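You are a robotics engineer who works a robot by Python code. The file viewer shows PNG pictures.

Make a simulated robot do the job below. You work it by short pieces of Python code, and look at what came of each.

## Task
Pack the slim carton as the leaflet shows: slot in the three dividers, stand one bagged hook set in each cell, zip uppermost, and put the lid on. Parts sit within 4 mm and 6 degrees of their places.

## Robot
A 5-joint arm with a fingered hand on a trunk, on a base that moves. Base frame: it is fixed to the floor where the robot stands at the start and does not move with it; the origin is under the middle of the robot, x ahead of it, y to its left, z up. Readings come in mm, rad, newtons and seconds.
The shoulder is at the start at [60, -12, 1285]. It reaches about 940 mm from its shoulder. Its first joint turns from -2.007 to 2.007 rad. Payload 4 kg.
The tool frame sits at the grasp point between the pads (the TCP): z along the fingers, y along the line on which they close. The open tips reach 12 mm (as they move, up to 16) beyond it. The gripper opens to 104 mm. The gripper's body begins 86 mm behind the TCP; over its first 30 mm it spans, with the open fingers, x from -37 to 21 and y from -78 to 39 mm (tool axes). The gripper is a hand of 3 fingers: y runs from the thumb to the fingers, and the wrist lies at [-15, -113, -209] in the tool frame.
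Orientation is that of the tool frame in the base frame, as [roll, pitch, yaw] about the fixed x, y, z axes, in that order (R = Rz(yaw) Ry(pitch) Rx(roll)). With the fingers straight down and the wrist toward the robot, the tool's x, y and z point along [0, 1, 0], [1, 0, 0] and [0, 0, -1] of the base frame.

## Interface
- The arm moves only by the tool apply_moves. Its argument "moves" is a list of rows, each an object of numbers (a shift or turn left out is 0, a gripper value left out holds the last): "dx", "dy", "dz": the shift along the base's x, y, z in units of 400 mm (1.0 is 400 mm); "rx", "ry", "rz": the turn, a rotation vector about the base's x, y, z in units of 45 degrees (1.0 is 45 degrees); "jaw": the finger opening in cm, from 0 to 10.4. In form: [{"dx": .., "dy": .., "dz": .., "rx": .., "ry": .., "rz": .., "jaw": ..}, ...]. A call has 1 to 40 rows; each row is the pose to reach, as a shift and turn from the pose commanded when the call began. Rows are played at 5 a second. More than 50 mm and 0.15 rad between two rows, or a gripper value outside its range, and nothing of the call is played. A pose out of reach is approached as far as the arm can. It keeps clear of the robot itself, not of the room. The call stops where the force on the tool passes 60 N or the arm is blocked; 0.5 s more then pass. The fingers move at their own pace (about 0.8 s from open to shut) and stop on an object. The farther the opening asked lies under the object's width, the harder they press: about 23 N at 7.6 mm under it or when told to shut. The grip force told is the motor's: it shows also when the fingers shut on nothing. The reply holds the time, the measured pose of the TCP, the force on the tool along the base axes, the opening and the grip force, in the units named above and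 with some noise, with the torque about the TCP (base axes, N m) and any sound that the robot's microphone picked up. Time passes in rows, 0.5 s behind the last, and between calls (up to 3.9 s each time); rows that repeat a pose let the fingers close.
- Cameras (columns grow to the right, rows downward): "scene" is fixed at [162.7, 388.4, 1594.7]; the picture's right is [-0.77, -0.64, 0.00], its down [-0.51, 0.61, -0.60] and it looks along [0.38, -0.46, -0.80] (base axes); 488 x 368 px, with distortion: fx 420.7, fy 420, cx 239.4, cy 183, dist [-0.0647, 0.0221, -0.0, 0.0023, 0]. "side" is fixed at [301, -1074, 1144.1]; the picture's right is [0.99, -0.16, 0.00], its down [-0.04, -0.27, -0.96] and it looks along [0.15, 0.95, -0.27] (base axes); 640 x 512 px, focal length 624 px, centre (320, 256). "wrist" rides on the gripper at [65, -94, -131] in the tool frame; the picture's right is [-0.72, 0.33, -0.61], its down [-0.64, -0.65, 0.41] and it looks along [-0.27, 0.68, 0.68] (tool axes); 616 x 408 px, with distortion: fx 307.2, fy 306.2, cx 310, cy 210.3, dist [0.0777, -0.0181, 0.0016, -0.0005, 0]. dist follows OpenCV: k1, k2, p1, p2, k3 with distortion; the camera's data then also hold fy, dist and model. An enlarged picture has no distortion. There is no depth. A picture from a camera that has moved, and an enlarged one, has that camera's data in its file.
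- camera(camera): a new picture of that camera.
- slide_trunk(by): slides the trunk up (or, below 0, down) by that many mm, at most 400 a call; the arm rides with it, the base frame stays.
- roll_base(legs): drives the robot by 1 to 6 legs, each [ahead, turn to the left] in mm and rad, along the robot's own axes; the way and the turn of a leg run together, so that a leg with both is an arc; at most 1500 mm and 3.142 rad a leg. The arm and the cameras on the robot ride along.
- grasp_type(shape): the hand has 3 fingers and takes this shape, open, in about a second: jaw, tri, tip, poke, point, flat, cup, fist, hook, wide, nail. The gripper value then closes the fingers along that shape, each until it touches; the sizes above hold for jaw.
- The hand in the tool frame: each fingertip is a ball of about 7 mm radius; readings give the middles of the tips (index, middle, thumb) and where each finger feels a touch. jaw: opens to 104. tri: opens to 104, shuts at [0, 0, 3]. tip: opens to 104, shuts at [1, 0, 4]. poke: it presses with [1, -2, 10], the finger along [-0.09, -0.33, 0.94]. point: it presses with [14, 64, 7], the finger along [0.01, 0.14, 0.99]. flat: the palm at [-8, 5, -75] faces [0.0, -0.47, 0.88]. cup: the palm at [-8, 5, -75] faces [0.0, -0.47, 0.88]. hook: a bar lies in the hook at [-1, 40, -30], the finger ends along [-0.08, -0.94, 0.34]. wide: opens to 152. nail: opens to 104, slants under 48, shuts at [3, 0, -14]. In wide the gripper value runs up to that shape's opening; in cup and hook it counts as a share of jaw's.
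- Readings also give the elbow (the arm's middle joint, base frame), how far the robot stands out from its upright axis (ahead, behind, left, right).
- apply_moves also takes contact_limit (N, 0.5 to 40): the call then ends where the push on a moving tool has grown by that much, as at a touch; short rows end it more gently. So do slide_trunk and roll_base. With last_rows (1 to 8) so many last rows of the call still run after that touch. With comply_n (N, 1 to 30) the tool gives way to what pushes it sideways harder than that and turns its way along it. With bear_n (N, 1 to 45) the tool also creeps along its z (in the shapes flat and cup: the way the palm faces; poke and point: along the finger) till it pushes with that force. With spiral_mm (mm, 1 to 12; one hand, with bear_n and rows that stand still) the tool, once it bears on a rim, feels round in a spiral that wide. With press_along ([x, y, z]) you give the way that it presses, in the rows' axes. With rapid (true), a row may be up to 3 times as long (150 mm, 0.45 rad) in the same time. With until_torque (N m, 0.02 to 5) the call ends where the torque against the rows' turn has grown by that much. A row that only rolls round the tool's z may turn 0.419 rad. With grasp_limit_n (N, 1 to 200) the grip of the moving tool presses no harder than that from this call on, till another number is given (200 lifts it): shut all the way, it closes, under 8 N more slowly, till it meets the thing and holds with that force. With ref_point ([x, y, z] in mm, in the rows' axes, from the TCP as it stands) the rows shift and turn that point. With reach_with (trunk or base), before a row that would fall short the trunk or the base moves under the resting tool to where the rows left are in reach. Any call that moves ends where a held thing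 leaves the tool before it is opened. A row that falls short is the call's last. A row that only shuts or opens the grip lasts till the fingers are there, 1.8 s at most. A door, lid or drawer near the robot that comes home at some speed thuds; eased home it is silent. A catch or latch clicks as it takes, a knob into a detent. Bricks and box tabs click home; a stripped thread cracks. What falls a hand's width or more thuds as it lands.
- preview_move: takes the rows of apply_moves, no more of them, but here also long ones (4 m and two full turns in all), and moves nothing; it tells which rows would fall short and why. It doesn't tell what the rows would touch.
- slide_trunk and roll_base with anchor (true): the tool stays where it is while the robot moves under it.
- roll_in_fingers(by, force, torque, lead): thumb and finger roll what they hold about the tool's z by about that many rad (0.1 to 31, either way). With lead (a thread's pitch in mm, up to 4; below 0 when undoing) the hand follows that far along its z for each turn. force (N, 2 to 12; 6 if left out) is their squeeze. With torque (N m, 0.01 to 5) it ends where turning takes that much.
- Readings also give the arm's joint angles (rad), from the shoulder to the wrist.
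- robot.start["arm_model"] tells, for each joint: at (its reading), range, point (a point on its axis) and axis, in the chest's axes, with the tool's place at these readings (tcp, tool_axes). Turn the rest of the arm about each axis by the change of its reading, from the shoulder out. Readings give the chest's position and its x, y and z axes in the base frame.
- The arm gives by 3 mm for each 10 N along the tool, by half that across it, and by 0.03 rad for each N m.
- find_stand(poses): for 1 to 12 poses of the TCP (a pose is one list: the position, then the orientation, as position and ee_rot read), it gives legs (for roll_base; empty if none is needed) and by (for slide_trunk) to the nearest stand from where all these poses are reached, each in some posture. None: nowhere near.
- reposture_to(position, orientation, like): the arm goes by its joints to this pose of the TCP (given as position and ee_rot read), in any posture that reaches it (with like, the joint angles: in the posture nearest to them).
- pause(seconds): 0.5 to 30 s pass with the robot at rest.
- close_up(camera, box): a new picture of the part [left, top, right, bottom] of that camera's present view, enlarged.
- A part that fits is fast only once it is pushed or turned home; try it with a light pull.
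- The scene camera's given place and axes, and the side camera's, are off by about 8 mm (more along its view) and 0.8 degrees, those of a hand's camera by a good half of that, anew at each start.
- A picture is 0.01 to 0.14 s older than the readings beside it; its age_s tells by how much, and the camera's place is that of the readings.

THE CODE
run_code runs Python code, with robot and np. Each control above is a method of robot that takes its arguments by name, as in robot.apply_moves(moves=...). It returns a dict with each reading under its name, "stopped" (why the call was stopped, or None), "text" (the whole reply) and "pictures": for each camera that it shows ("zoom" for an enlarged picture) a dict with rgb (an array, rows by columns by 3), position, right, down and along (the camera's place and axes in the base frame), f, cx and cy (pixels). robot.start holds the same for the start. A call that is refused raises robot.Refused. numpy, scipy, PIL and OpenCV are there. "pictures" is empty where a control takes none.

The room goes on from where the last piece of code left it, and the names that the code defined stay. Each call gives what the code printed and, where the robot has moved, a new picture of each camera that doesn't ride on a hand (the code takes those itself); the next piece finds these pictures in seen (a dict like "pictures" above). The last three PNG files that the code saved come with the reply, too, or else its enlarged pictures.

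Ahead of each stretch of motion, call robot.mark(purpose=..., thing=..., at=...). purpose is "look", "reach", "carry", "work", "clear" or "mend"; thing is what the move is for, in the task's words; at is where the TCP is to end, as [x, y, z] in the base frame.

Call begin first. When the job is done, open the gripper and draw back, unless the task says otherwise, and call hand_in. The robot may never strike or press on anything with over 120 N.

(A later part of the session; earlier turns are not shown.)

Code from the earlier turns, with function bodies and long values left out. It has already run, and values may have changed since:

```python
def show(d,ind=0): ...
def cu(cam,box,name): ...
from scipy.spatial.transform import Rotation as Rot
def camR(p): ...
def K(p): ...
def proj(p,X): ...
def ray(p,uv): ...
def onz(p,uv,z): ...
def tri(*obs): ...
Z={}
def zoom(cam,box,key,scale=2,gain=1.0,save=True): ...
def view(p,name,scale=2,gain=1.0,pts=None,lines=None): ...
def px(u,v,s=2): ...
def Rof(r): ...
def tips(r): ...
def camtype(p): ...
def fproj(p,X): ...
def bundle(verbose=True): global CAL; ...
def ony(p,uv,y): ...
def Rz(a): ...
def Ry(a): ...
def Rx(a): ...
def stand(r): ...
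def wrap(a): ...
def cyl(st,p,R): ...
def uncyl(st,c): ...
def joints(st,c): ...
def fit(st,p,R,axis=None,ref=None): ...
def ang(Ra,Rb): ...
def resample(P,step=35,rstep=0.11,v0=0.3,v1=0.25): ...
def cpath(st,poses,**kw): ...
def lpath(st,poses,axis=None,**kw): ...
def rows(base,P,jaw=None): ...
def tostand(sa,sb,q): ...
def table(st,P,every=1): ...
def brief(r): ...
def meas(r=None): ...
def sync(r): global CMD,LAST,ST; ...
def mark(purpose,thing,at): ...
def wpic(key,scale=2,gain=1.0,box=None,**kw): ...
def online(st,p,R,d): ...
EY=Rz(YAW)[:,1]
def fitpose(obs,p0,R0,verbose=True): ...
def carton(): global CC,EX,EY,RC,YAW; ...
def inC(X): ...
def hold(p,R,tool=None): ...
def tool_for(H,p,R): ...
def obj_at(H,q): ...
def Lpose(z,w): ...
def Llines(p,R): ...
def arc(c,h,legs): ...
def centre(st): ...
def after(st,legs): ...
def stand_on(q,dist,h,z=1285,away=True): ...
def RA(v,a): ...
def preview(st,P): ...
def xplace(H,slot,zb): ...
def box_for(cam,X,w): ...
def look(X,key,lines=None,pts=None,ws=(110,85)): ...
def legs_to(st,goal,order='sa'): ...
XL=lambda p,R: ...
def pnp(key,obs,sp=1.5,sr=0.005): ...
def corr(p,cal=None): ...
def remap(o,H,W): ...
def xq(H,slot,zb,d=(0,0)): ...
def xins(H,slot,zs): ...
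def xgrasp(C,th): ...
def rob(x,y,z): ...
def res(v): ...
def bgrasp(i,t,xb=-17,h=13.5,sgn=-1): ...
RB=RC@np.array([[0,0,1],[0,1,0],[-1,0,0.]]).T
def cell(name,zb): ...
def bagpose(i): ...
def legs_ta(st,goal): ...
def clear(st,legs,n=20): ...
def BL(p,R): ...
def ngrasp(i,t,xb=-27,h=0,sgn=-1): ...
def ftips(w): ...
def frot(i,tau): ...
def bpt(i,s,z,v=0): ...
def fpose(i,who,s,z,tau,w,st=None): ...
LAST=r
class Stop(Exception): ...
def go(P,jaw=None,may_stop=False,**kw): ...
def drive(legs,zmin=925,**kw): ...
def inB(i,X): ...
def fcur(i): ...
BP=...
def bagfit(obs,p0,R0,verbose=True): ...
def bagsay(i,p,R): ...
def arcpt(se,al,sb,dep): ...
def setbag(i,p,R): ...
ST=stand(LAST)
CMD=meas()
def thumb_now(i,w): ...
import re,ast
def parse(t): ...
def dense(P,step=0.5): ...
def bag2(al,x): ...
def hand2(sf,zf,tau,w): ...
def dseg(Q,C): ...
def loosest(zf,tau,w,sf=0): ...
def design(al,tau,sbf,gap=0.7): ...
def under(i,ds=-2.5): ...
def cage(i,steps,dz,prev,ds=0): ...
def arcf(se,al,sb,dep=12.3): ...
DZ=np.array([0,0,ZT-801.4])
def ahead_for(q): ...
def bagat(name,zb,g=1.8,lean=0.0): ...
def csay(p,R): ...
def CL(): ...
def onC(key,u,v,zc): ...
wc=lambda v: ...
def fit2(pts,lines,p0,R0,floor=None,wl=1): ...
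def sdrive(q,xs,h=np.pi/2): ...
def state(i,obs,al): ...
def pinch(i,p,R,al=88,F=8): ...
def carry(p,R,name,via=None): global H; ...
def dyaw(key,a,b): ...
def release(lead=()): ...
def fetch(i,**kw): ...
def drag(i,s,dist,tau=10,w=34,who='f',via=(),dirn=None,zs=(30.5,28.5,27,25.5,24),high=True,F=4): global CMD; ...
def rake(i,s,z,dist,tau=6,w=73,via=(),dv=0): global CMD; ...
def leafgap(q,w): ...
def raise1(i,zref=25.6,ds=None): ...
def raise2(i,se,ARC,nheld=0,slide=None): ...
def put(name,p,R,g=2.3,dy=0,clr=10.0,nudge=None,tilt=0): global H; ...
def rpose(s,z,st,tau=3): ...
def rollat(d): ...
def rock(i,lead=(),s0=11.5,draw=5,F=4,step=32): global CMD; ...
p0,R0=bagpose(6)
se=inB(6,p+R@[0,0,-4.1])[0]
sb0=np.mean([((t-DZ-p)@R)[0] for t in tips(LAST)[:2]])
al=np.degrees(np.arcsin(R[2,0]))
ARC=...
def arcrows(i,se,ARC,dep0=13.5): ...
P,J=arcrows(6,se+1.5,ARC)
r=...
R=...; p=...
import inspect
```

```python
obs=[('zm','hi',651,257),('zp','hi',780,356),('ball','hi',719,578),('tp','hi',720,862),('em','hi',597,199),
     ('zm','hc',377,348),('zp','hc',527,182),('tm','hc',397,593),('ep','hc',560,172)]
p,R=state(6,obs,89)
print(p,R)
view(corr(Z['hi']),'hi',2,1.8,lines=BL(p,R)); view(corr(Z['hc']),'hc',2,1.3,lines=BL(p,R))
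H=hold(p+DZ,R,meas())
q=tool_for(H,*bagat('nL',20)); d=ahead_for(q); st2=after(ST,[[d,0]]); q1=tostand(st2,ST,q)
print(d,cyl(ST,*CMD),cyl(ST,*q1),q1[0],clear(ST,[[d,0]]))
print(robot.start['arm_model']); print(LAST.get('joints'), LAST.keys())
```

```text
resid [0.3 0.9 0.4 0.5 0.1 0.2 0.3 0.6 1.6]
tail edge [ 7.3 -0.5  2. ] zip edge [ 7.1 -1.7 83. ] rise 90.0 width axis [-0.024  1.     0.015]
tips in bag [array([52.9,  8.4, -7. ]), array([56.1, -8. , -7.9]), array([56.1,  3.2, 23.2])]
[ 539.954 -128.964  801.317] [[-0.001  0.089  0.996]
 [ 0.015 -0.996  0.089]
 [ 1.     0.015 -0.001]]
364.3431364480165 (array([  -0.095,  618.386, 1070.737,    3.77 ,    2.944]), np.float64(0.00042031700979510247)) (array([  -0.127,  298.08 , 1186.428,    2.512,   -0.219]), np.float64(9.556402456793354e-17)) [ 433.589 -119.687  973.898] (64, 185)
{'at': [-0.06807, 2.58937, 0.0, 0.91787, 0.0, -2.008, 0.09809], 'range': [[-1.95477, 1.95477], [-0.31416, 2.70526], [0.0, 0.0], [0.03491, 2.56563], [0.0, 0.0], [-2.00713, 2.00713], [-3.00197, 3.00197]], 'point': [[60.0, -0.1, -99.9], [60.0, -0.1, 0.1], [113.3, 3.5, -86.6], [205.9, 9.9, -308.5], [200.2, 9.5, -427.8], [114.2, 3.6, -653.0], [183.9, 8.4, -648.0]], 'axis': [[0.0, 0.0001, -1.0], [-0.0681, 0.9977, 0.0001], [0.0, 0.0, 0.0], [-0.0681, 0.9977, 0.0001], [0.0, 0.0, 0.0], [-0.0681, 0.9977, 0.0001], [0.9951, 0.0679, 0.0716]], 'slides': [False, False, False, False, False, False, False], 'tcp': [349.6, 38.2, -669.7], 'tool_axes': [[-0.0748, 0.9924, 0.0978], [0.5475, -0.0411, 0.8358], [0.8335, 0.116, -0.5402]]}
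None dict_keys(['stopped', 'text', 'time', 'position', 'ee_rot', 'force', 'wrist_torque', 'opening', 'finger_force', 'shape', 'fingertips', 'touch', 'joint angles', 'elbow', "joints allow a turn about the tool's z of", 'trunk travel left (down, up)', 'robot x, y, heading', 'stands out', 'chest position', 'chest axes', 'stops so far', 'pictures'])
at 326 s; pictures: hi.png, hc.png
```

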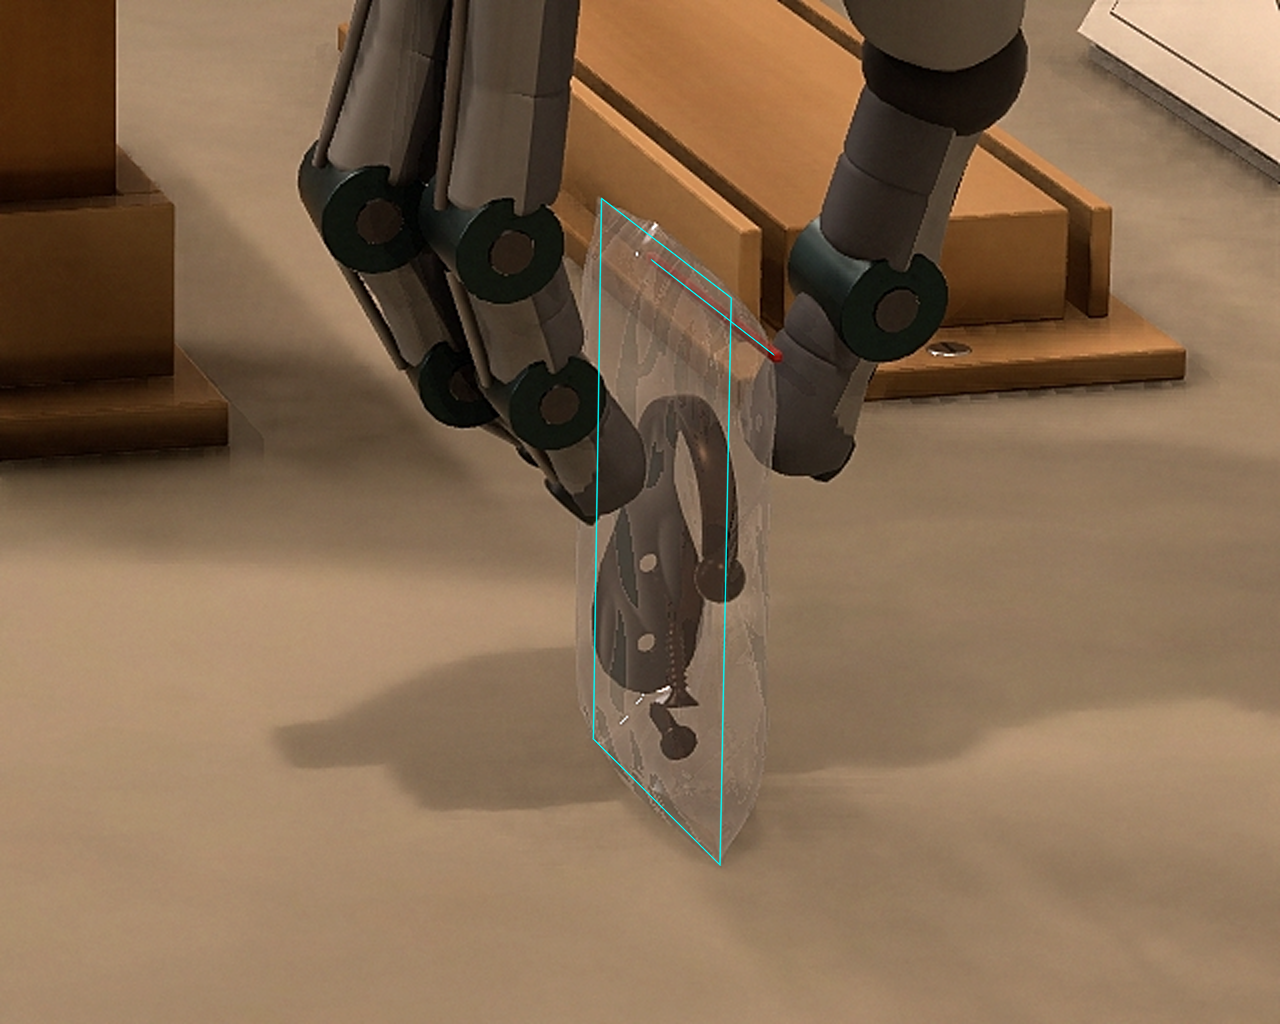

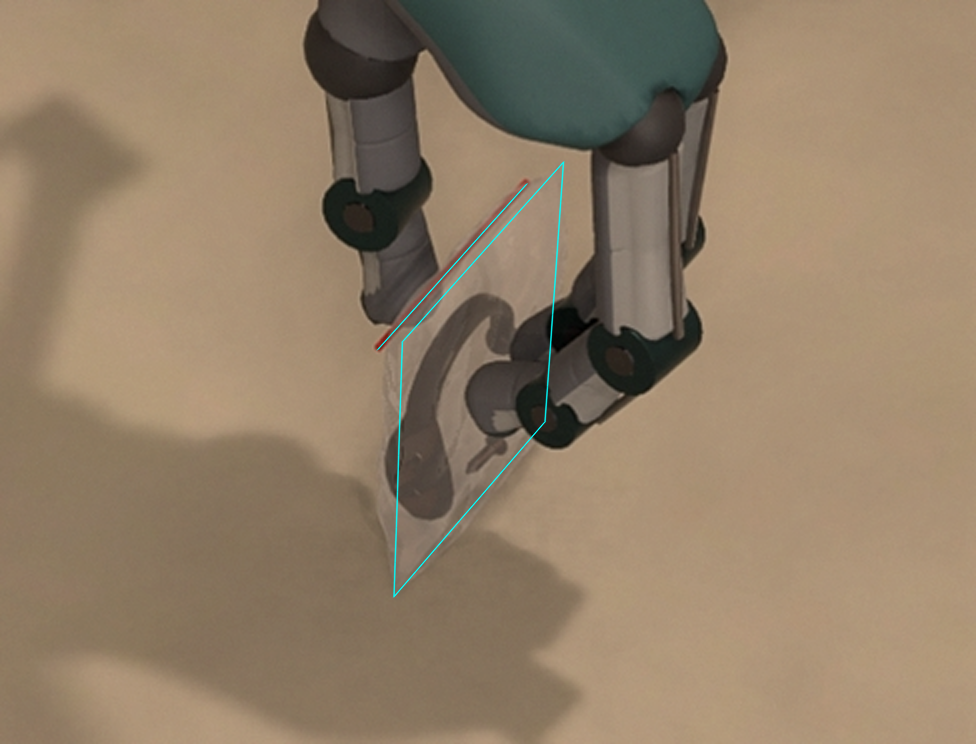

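```python
c0=cyl(ST,CMD[0]+[0,0,25],CMD[1])[0]; c1=cyl(ST,*q1)[0]
cm=(c0+c1)/2; cm[2]+=45
P=cpath(ST,[CMD,(CMD[0]+[0,0,25],CMD[1]),cm,q1],step=30)
print(len(P))
for q_ in P:
    pb,Rb=obj_at(H,q_); 
    print(q_[0].round(),pb.round(),np.degrees(np.arccos(Rb[2,0])).round())
r=robot.preview_move(moves=rows(CMD,P[:40])); print(r['text'].split('\nfingertips')[0])
```

```text
34
[ 537. -132.  872.] [ 539. -129.  813.] 1.0
[ 537. -131.  894.] [ 539. -128.  836.] 0.0
[ 536. -128.  911.] [ 540. -121.  853.] 4.0
[ 535. -124.  919.] [ 542. -115.  861.] 8.0
[ 534. -121.  924.] [ 542. -108.  867.] 12.0
[ 533. -117.  928.] [ 542. -101.  872.] 15.0
[ 531. -114.  931.] [541. -95. 876.] 18.0
[ 529. -110.  934.] [540. -88. 881.] 21.0
[ 527. -107.  936.] [537. -82. 884.] 24.0
[ 524. -104.  939.] [535. -77. 888.] 27.0
[ 522. -101.  941.] [531. -72. 891.] 29.0
[518. -99. 943.] [527. -67. 895.] 31.0
[515. -96. 945.] [523. -63. 897.] 33.0
[511. -94. 947.] [517. -60. 900.] 34.0
[507. -92. 949.] [512. -57. 902.] 35.0
[503. -91. 950.] [506. -55. 903.] 36.0
[498. -90. 951.] [500. -54. 904.] 36.0
[494. -89. 951.] [494. -53. 904.] 36.0
[489. -89. 951.] [487. -54. 904.] 36.0
[484. -89. 952.] [481. -55. 904.] 35.0
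[480. -89. 952.] [475. -56. 904.] 34.0
[475. -90. 953.] [468. -59. 904.] 32.0
[470. -91. 954.] [463. -62. 904.] 31.0
[466. -93. 955.] [457. -66. 903.] 29.0
[461. -95. 956.] [452. -71. 903.] 26.0
[457. -97. 957.] [448. -76. 903.] 24.0
[ 453. -100.  959.] [444. -82. 904.] 21.0
[ 449. -103.  960.] [440. -88. 904.] 18.0
[ 445. -106.  962.] [438. -95. 905.] 14.0
[ 442. -109.  965.] [ 435. -102.  907.] 11.0
[ 439. -113.  968.] [ 434. -109.  909.] 7.0
[ 436. -116.  970.] [ 433. -116.  912.] 4.0
[ 435. -118.  972.] [ 432. -120.  914.] 2.0
[ 434. -120.  974.] [ 432. -123.  915.] 0.0
every row is in reach
at 326 s; pictures: scene, side
```

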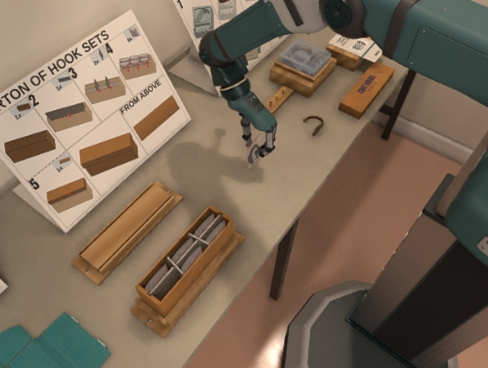

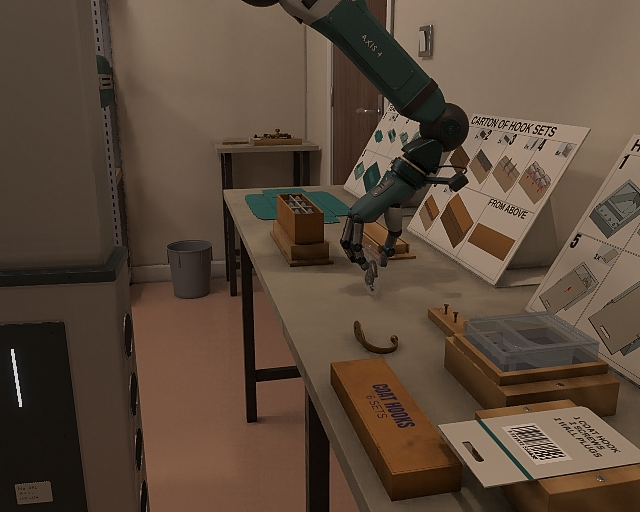

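```python
pb,Rb=carry(p,R,'nL',via=[cm])
print(LAST['opening'],LAST['touch'])
look(pb+[0,0,25],'h',lines=BL(pb,Rb),ws=(100,100))
```

```text
drive 364 [  -0.13  298.08 1186.43    2.51   -0.22] (64, 185)
{'stopped': None, 'time': 336.0, 'position': [438.3, 238.0, 973.1], 'ee_rot': [-3.116, 0.127, 1.618], 'force': [0.9, -0.1, 0.1], 'wrist_torque': [0.04, 0.01, 0.01], 'opening': 17.7, 'finger_force': 7.8, 'fingertips': [[6.2, 14.2, 4.4], [-11.2, 14.1, 2.7], [0.6, -15.2, 0.7]], 'joint angles': [1.686, 0.637, 0.0, 2.421, 0.0, -0.546, -0.218], 'robot x, y, heading': [30.1, 221.1, 1.561], 'chest position': [32.7, 222.6, 1284.8]}
   {'touch': [[5.9, 8.5, 4.9], [-10.8, 9.3, 3.0], [1.0, -9.9, 2.5]], 'stops so far': 1}
stand [  33.372  282.594 1284.824    1.56 ] [286.0, 286.0, 326.0, 462.0]
tail mid in carton [-14.1  59.9  19.2] zip mid [-14.3  59.8  91.2] rot(about up, width, thick) [-0.2 -0.1 -0.1]
17.7 [[5.9, 8.5, 4.9], [-10.8, 9.3, 3.0], [1.0, -9.9, 2.5]]
at 336 s; pictures: scene, side, hi.png, hc.png
```

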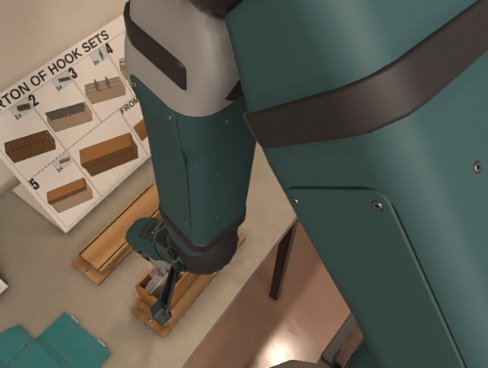

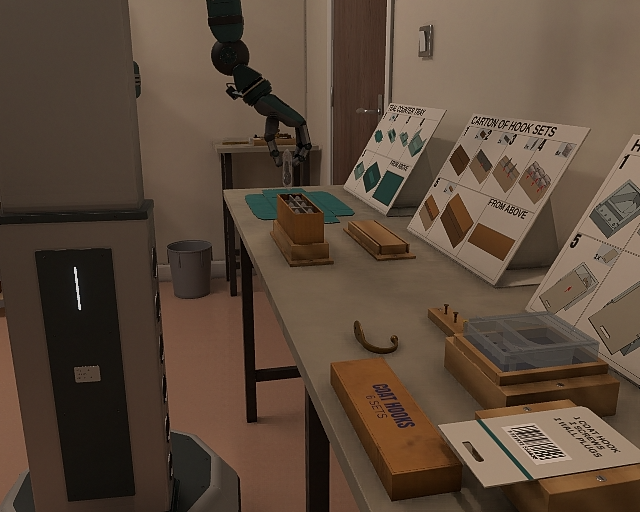

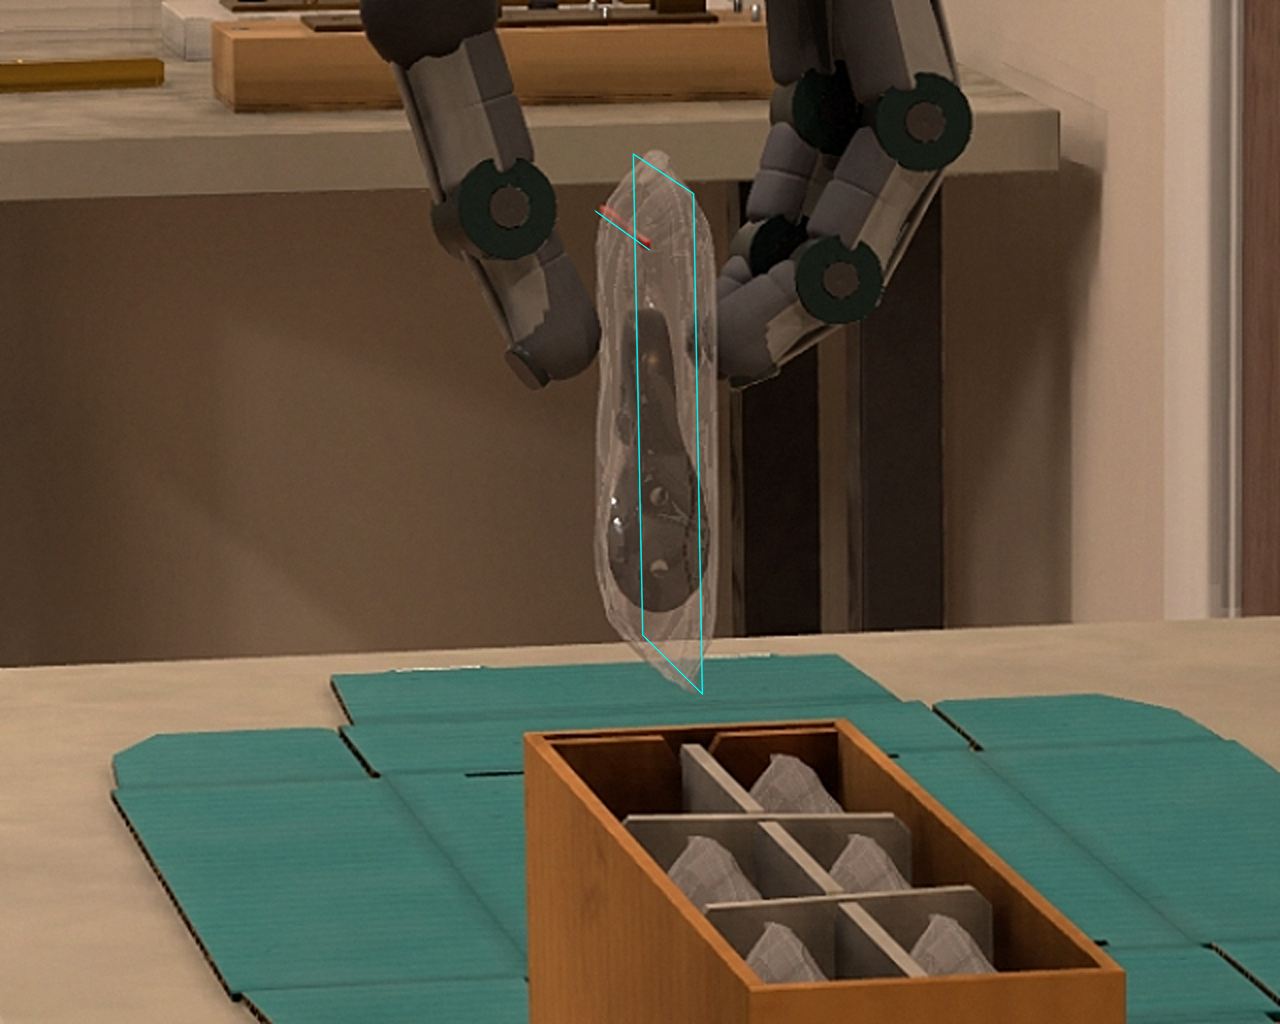

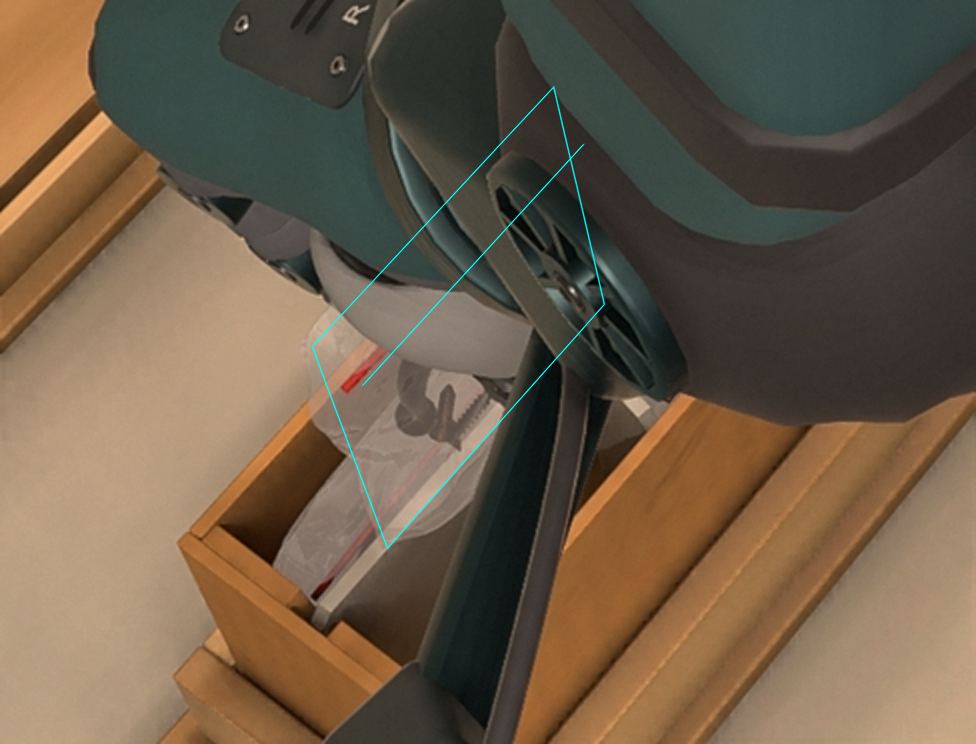

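```python
print(BP)
wpic('hw')
view(corr(Z['hw']),'hw',2,1.3,lines=BL(pb,Rb)+CL())
```

```text
{'zp': (72, 26.5, 2.95), 'zm': (72, -26.5, 2.95), 'ball': (37.3, 15.6, 0), 'tp': (-0.1, 28.6, -4.1), 'tm': (-0.1, -28.1, -4.1), 'ep': (81.2, 27.5, -4), 'em': (80.5, -30.1, -4)}
at 336 s; pictures: hw.png
```

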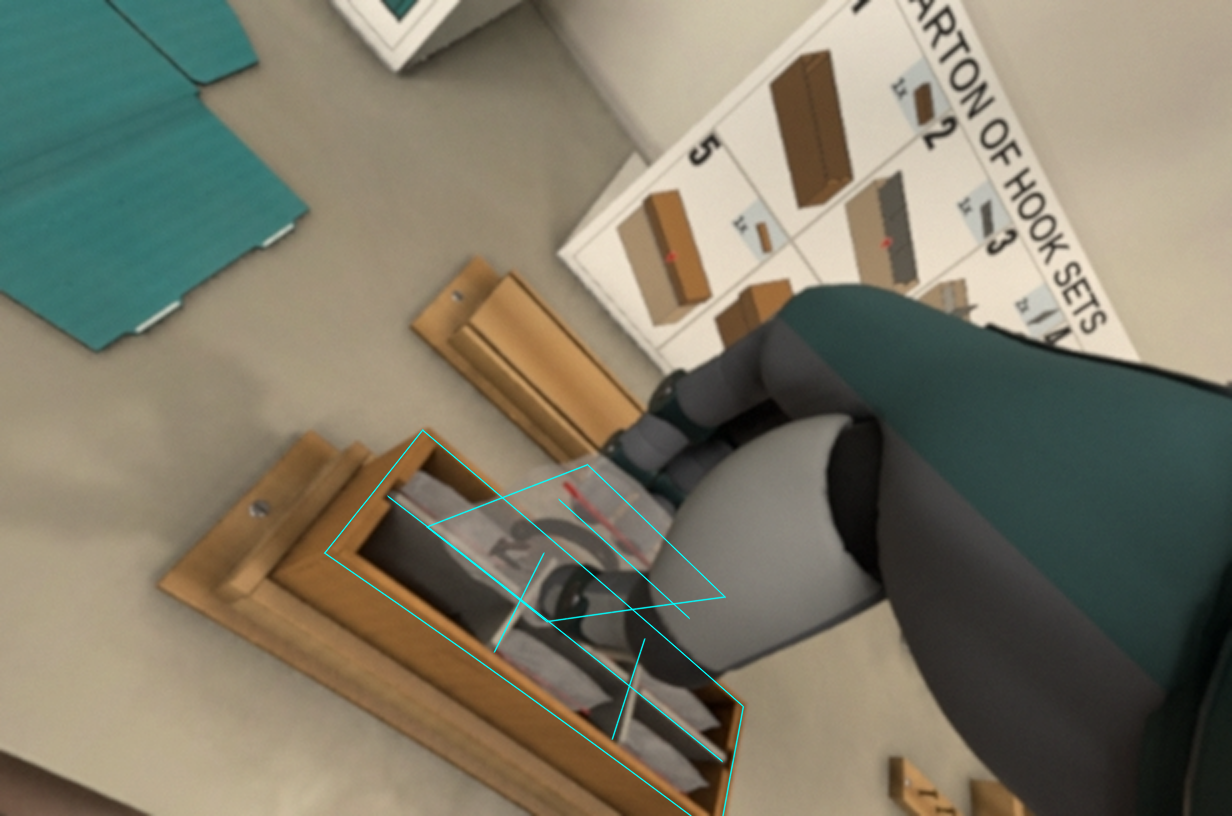

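```python
wpic('hw',gain=1.3,box=[190,210,370,330])
view(corr(Z['hw']),'hw',2,1.3)
view(corr(Z['hi']),'hi',2,1.8); view(corr(Z['hc']),'hc',2,1.3)
```

```text
at 336 s; pictures: hw.png, hi.png, hc.png
```

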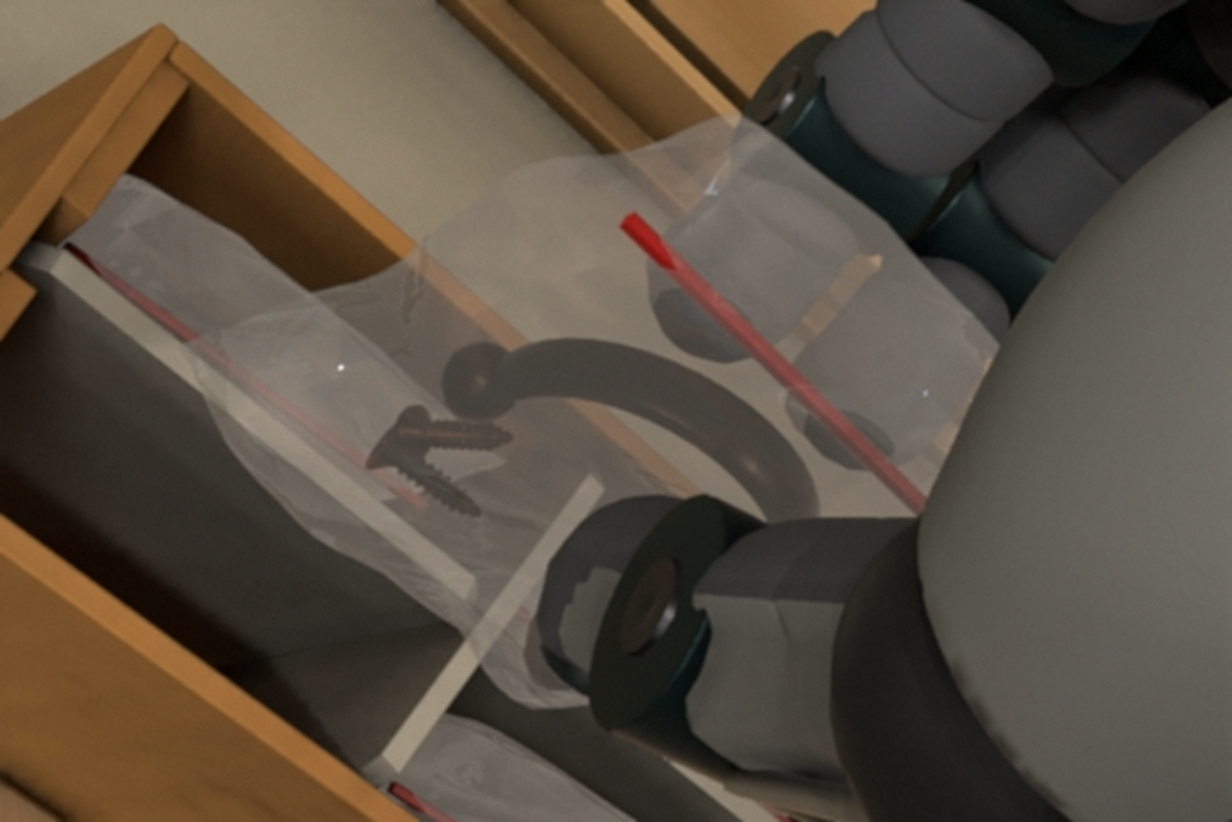

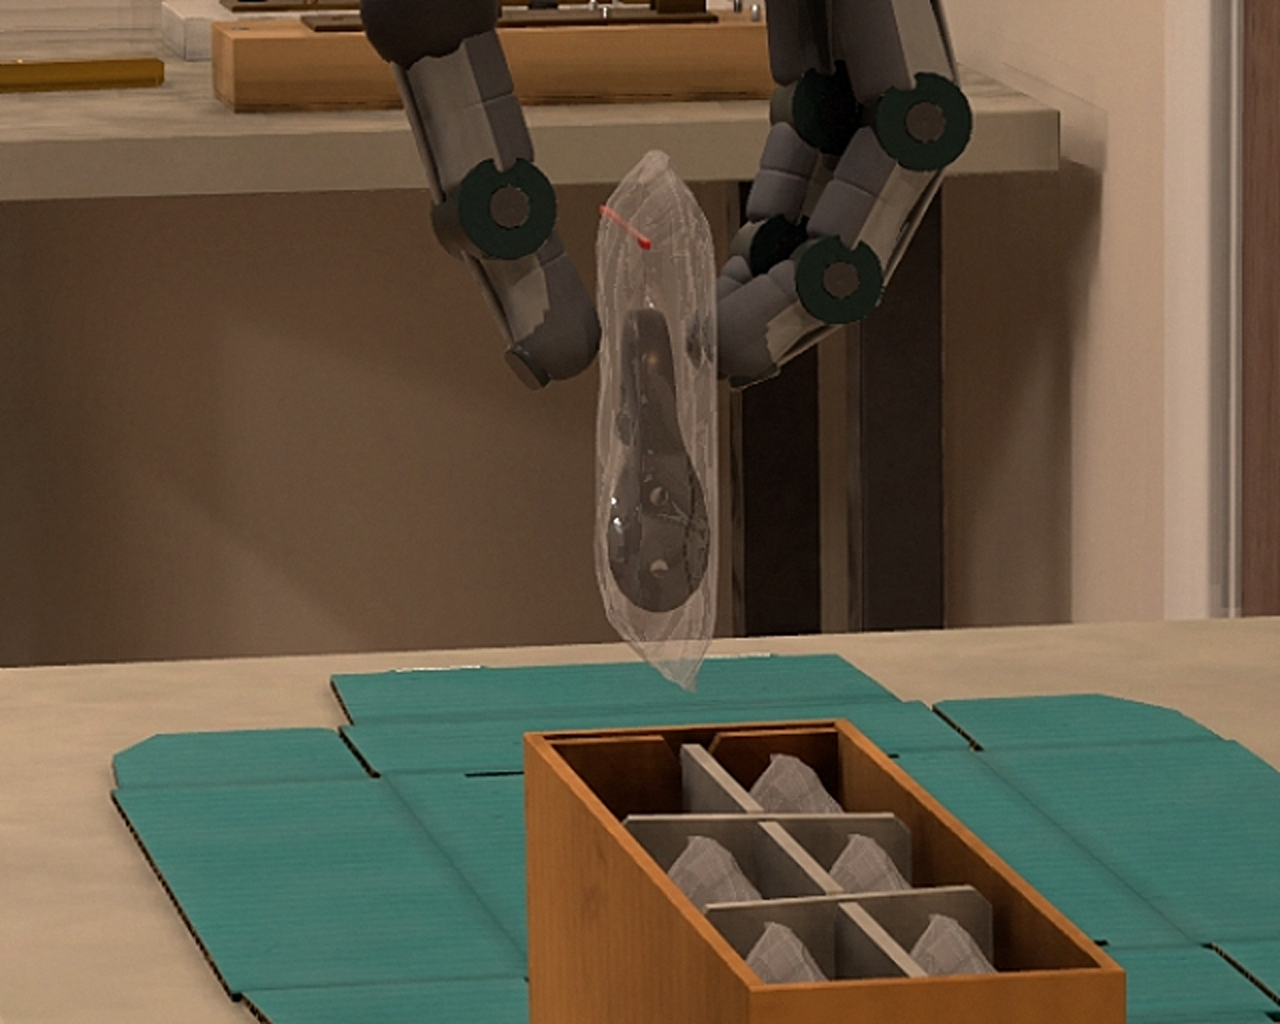

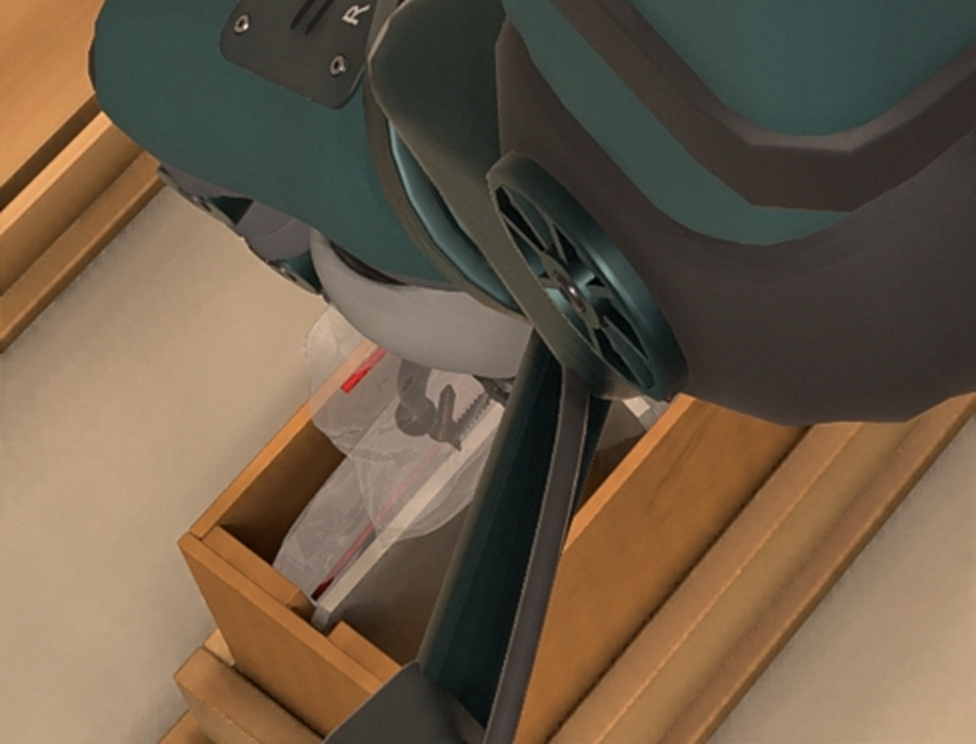

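```python
pts=[('zp','hi',601,209),('zm','hi',649,245),('tm','hi',696,690),('zp','hc',345,388),('ball','hc',415,415),('zp','hw',627,219),('ball','hw',480,380),('tp','hw',186,346)]
lines=[('z','hw',920,505),('z','hc',383,350)]
p,R=fit2(pts,lines,pb,Rb); csay(p,R)
dyaw('hw',(595,480),(392,760))
dyaw('hi',(628,818),(893,815))
dyaw('hi',(708,908),(972,887))
view(corr(Z['hw']),'hw',2,1.3,lines=BL(p,R)+CL())
```

```text
res [ 1.3 -0.4 -0.2 -0.8  0.7 -0.7 -0.1 -1.1 -0.1 -1.1 -1.2  1.  -1.3  0.8 -1.1 -0.1 -1.5  0.9]
tail mid in carton [-13.   59.6  20.1] zip mid [-13.   60.9  92.1] rot(about up, width, thick) [-3. -0.  1.]
[23.  27.3 -1.8] [-19.2  35.1  -1.8] yaw -10.5 y at middle 31.6
[20.7 28.1 -1.8] [-22.   35.8  -1.8] yaw -10.2 y at middle 31.8
[ 20.9 -32.1  -1.8] [-22.4 -38.3  -1.8] yaw 8.1 y at middle -35.1
at 336 s; pictures: hw.png
```

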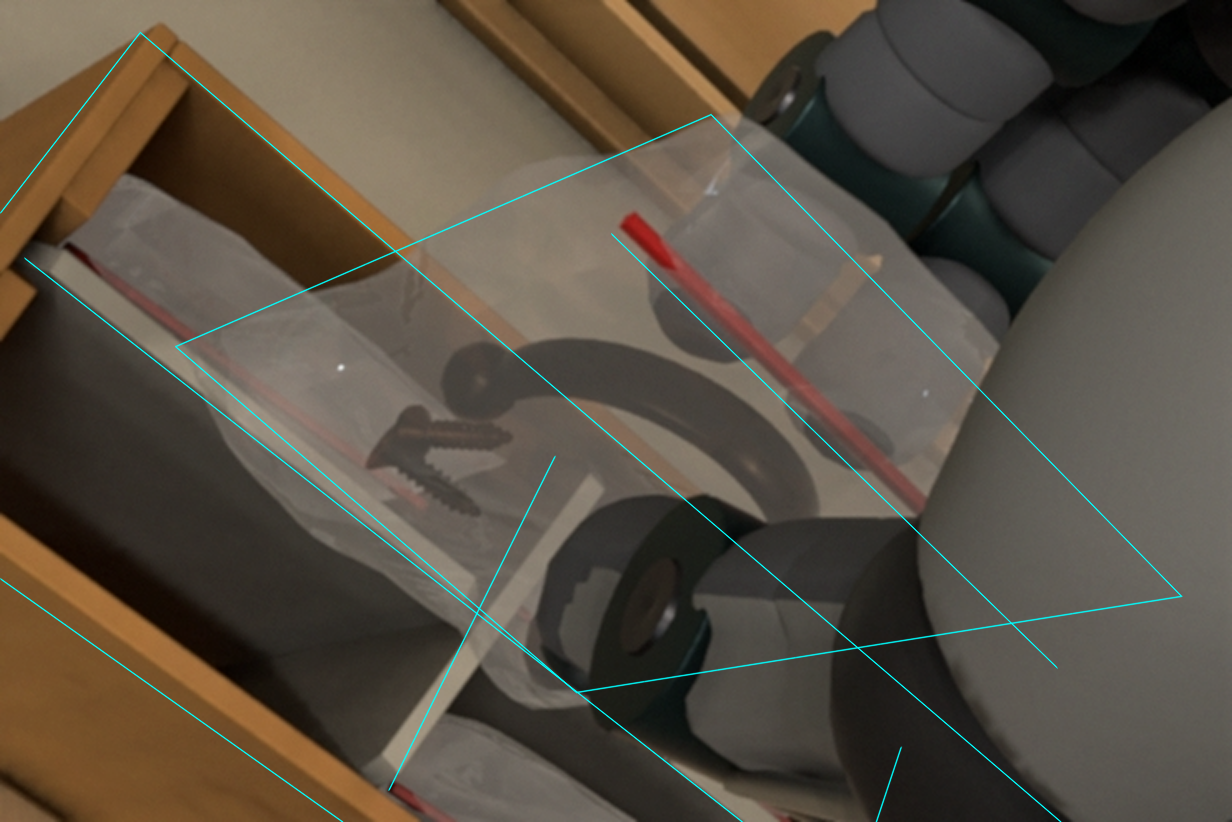

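```python
C=dict(corr(Z['hw'])); X=wc([28.1,105.15,0])
uv,d=fproj(C,X); e=np.array(px(162,23))-uv; print(e*d/C['f'])
C['position']=np.array(C['position'])-np.array(C['right'])*e[0]*d/C['f']-np.array(C['down'])*e[1]*d/C['f']; C['fixed']=True; Z['hw2']=C
pts=[('zp','hi',601,209),('zm','hi',649,245),('tm','hi',696,690),('zp','hc',345,388),('ball','hc',415,415),('zp','hw2',627,219),('ball','hw2',480,380),('tp','hw2',186,346)]
lines=[('z','hw2',920,505),('z','hc',383,350)]
p,R=fit2(pts,lines,pb,Rb); csay(p,R)
dyaw('hw2',(595,480),(392,760))
view(C,'hw',2,1.3,lines=BL(p,R)+CL())
H=hold(p+DZ,R,CMD)
for dy in (1,-3):
    pb_,Rb_=bagat('nL',-40,2.3); q=fit(ST,*tool_for(H,pb_+EY*dy,Rb_),axis=[0,0,1],ref=pb_); print(np.degrees(q[2]))
```

```text
[ 2.462 -0.992]
res [ 0.5  0.3 -0.2 -0.3  0.1 -0.1  0.1  0.1  0.2  0.2  0.1  0.3 -0.   0.2 -0.3 -0.3  0.2  0.1]
tail mid in carton [-14.   60.2  19.4] zip mid [-13.3  61.6  91.4] rot(about up, width, thick) [-2.1  0.5  1.1]
[20.4 29.4 -1.8] [-21.4  37.1  -1.8] yaw -10.5 y at middle 33.1
-2.9830295176795163
-3.5444932427636506
at 336 s; pictures: hw.png
```

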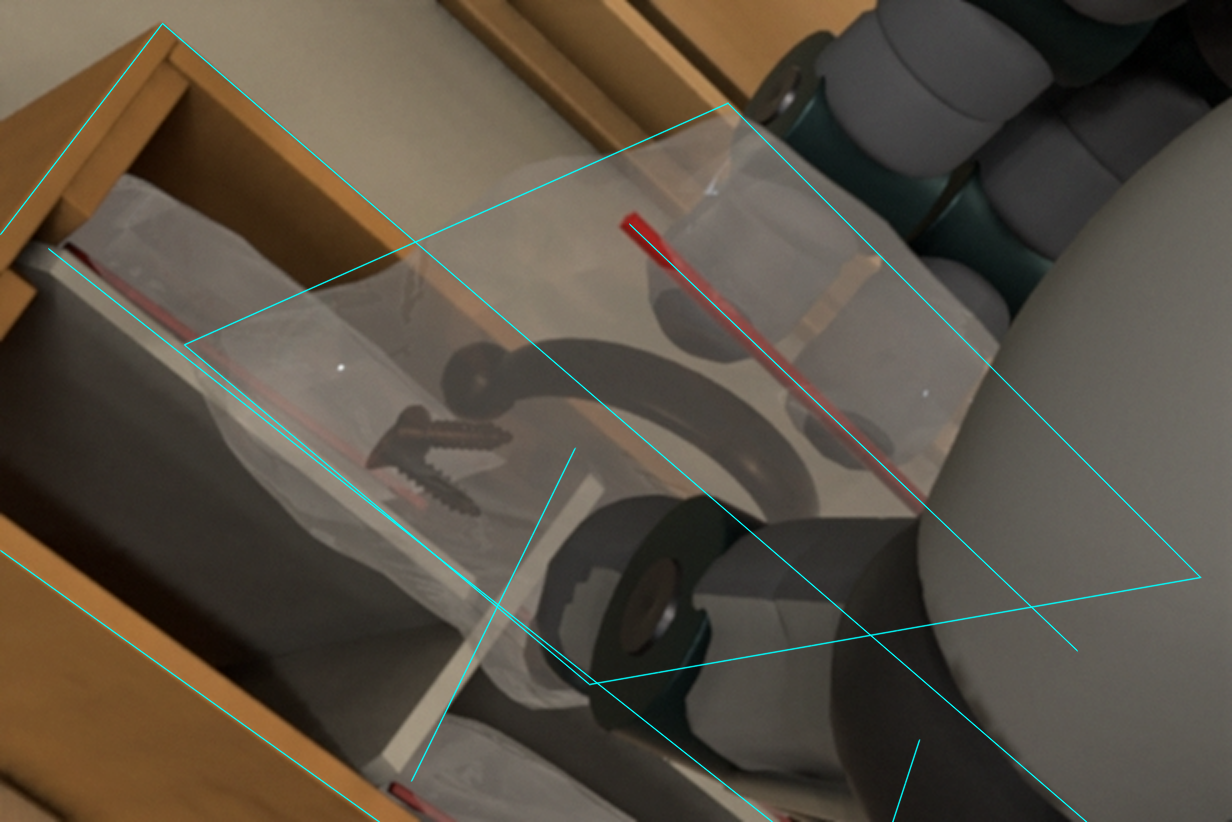

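```python
pb,Rb,at,zb=put('nL',p,R,dy=1.2,nudge=[-1.2,-3.4],tilt=1.0)
wpic('hw',gain=1.3,box=[150,200,390,360])
```

```text
yaw given up -1.4 depth -42.9
None [0.0, 0.0, 0.9] 16.9
tail mid in carton [-14.5  61.6 -42.1] zip mid [-14.7  63.1  29.9] rot(about up, width, thick) [-2.  -0.2  1.2]
at 339 s; pictures: scene, side, hi.png, hc.png, hw.png
```

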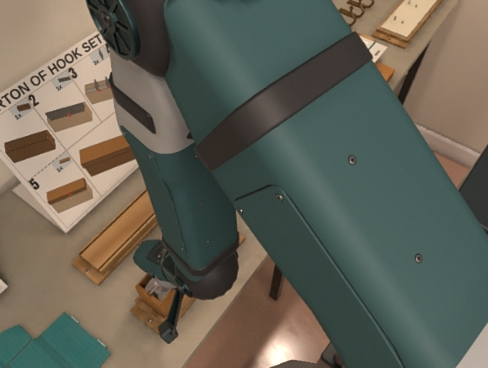

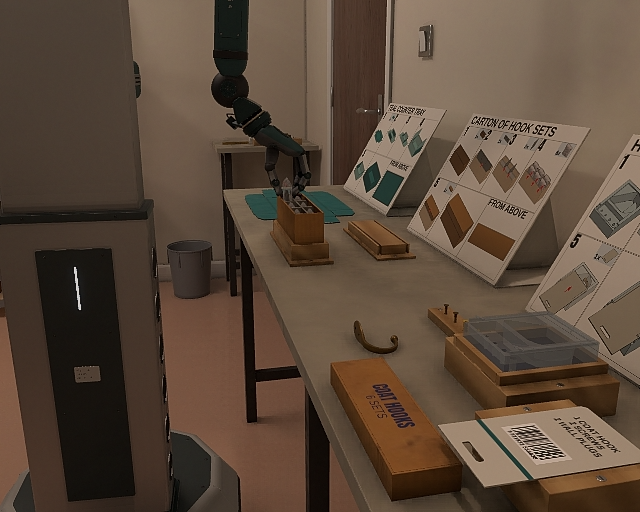

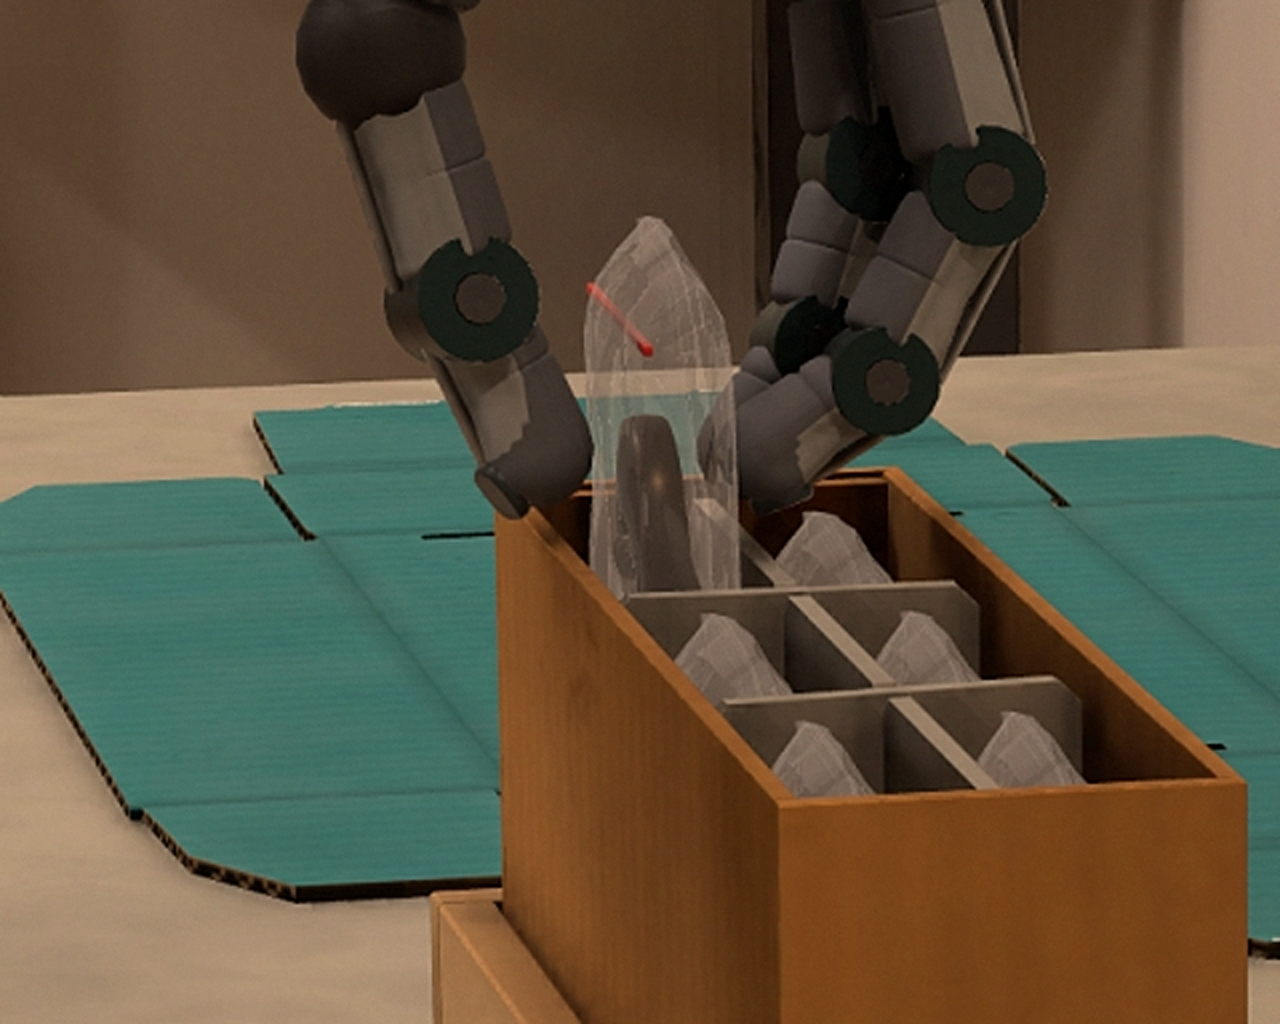

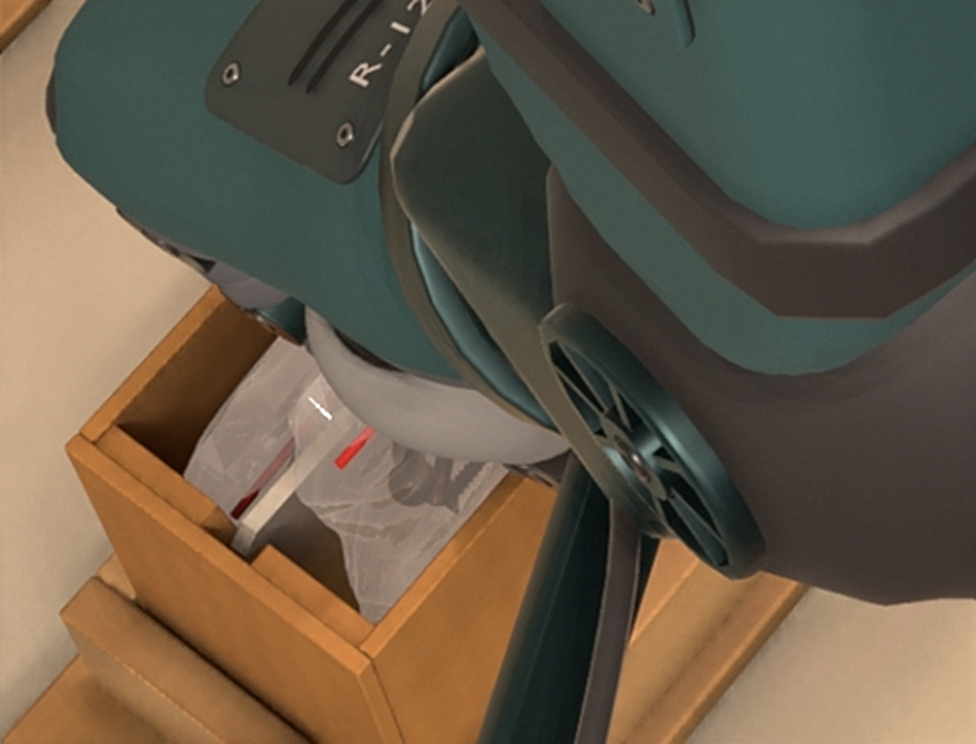

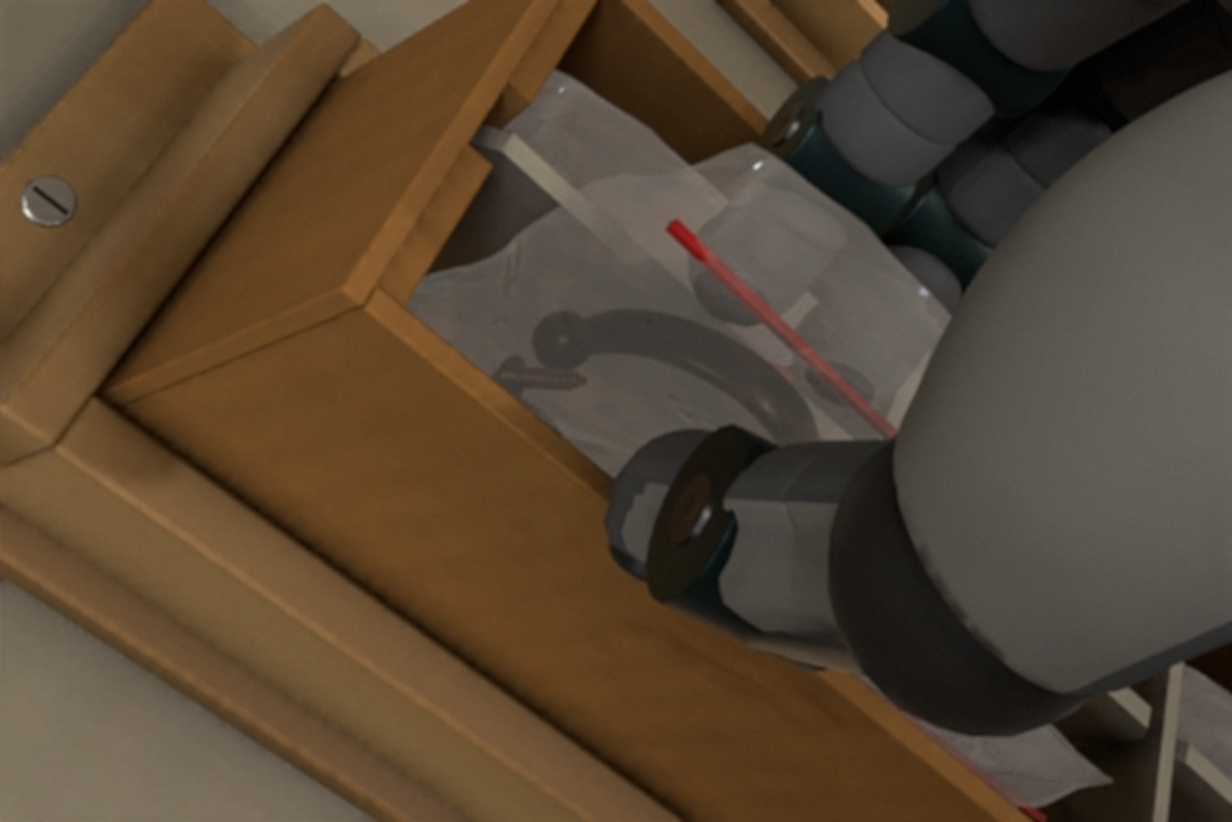

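```python
dyaw('hi',(629,596),(952,583))
dyaw('hi',(727,702),(1055,677))
C=dict(corr(Z['hw'])); X=wc([-28.1,105.15,0])
uv,d=fproj(C,X); e=np.array(px(343,290))-uv; print(e*d/C['f'])
C['position']=np.array(C['position'])-np.array(C['right'])*e[0]*d/C['f']-np.array(C['down'])*e[1]*d/C['f']; C['fixed']=True; Z['hw2']=C
pts=[('zp','hi',589,286),('zm','hi',651,352),('zp','hc',338,465),('ball','hc',415,482),('zp','hw2',673,226),('ball','hw2',562,340)]
lines=[('z','hw2',893,434),('z','hc',372,431)]
p,R=fit2(pts,lines,pb,Rb); csay(p,R)
view(C,'hw',2,1.3,lines=BL(p,R)+CL())
```

```text
[20.7 30.6 -1.8] [-22.1  31.9  -1.8] yaw -1.7 y at middle 31.2
[ 20.9 -32.3  -1.8] [-22.  -37.8  -1.8] yaw 7.3 y at middle -35.0
[ 1.711 -0.291]
res [ 0.1  0.3 -0.1 -0.4  0.4 -0.2 -0.3  0.2 -0.   0.1 -0.2  0.  -0.   0.2]
tail mid in carton [-13.2  63.1 -42.5] zip mid [-14.3  63.9  29.5] rot(about up, width, thick) [-1.1 -0.8  0.6]
at 339 s; pictures: hw.png
```

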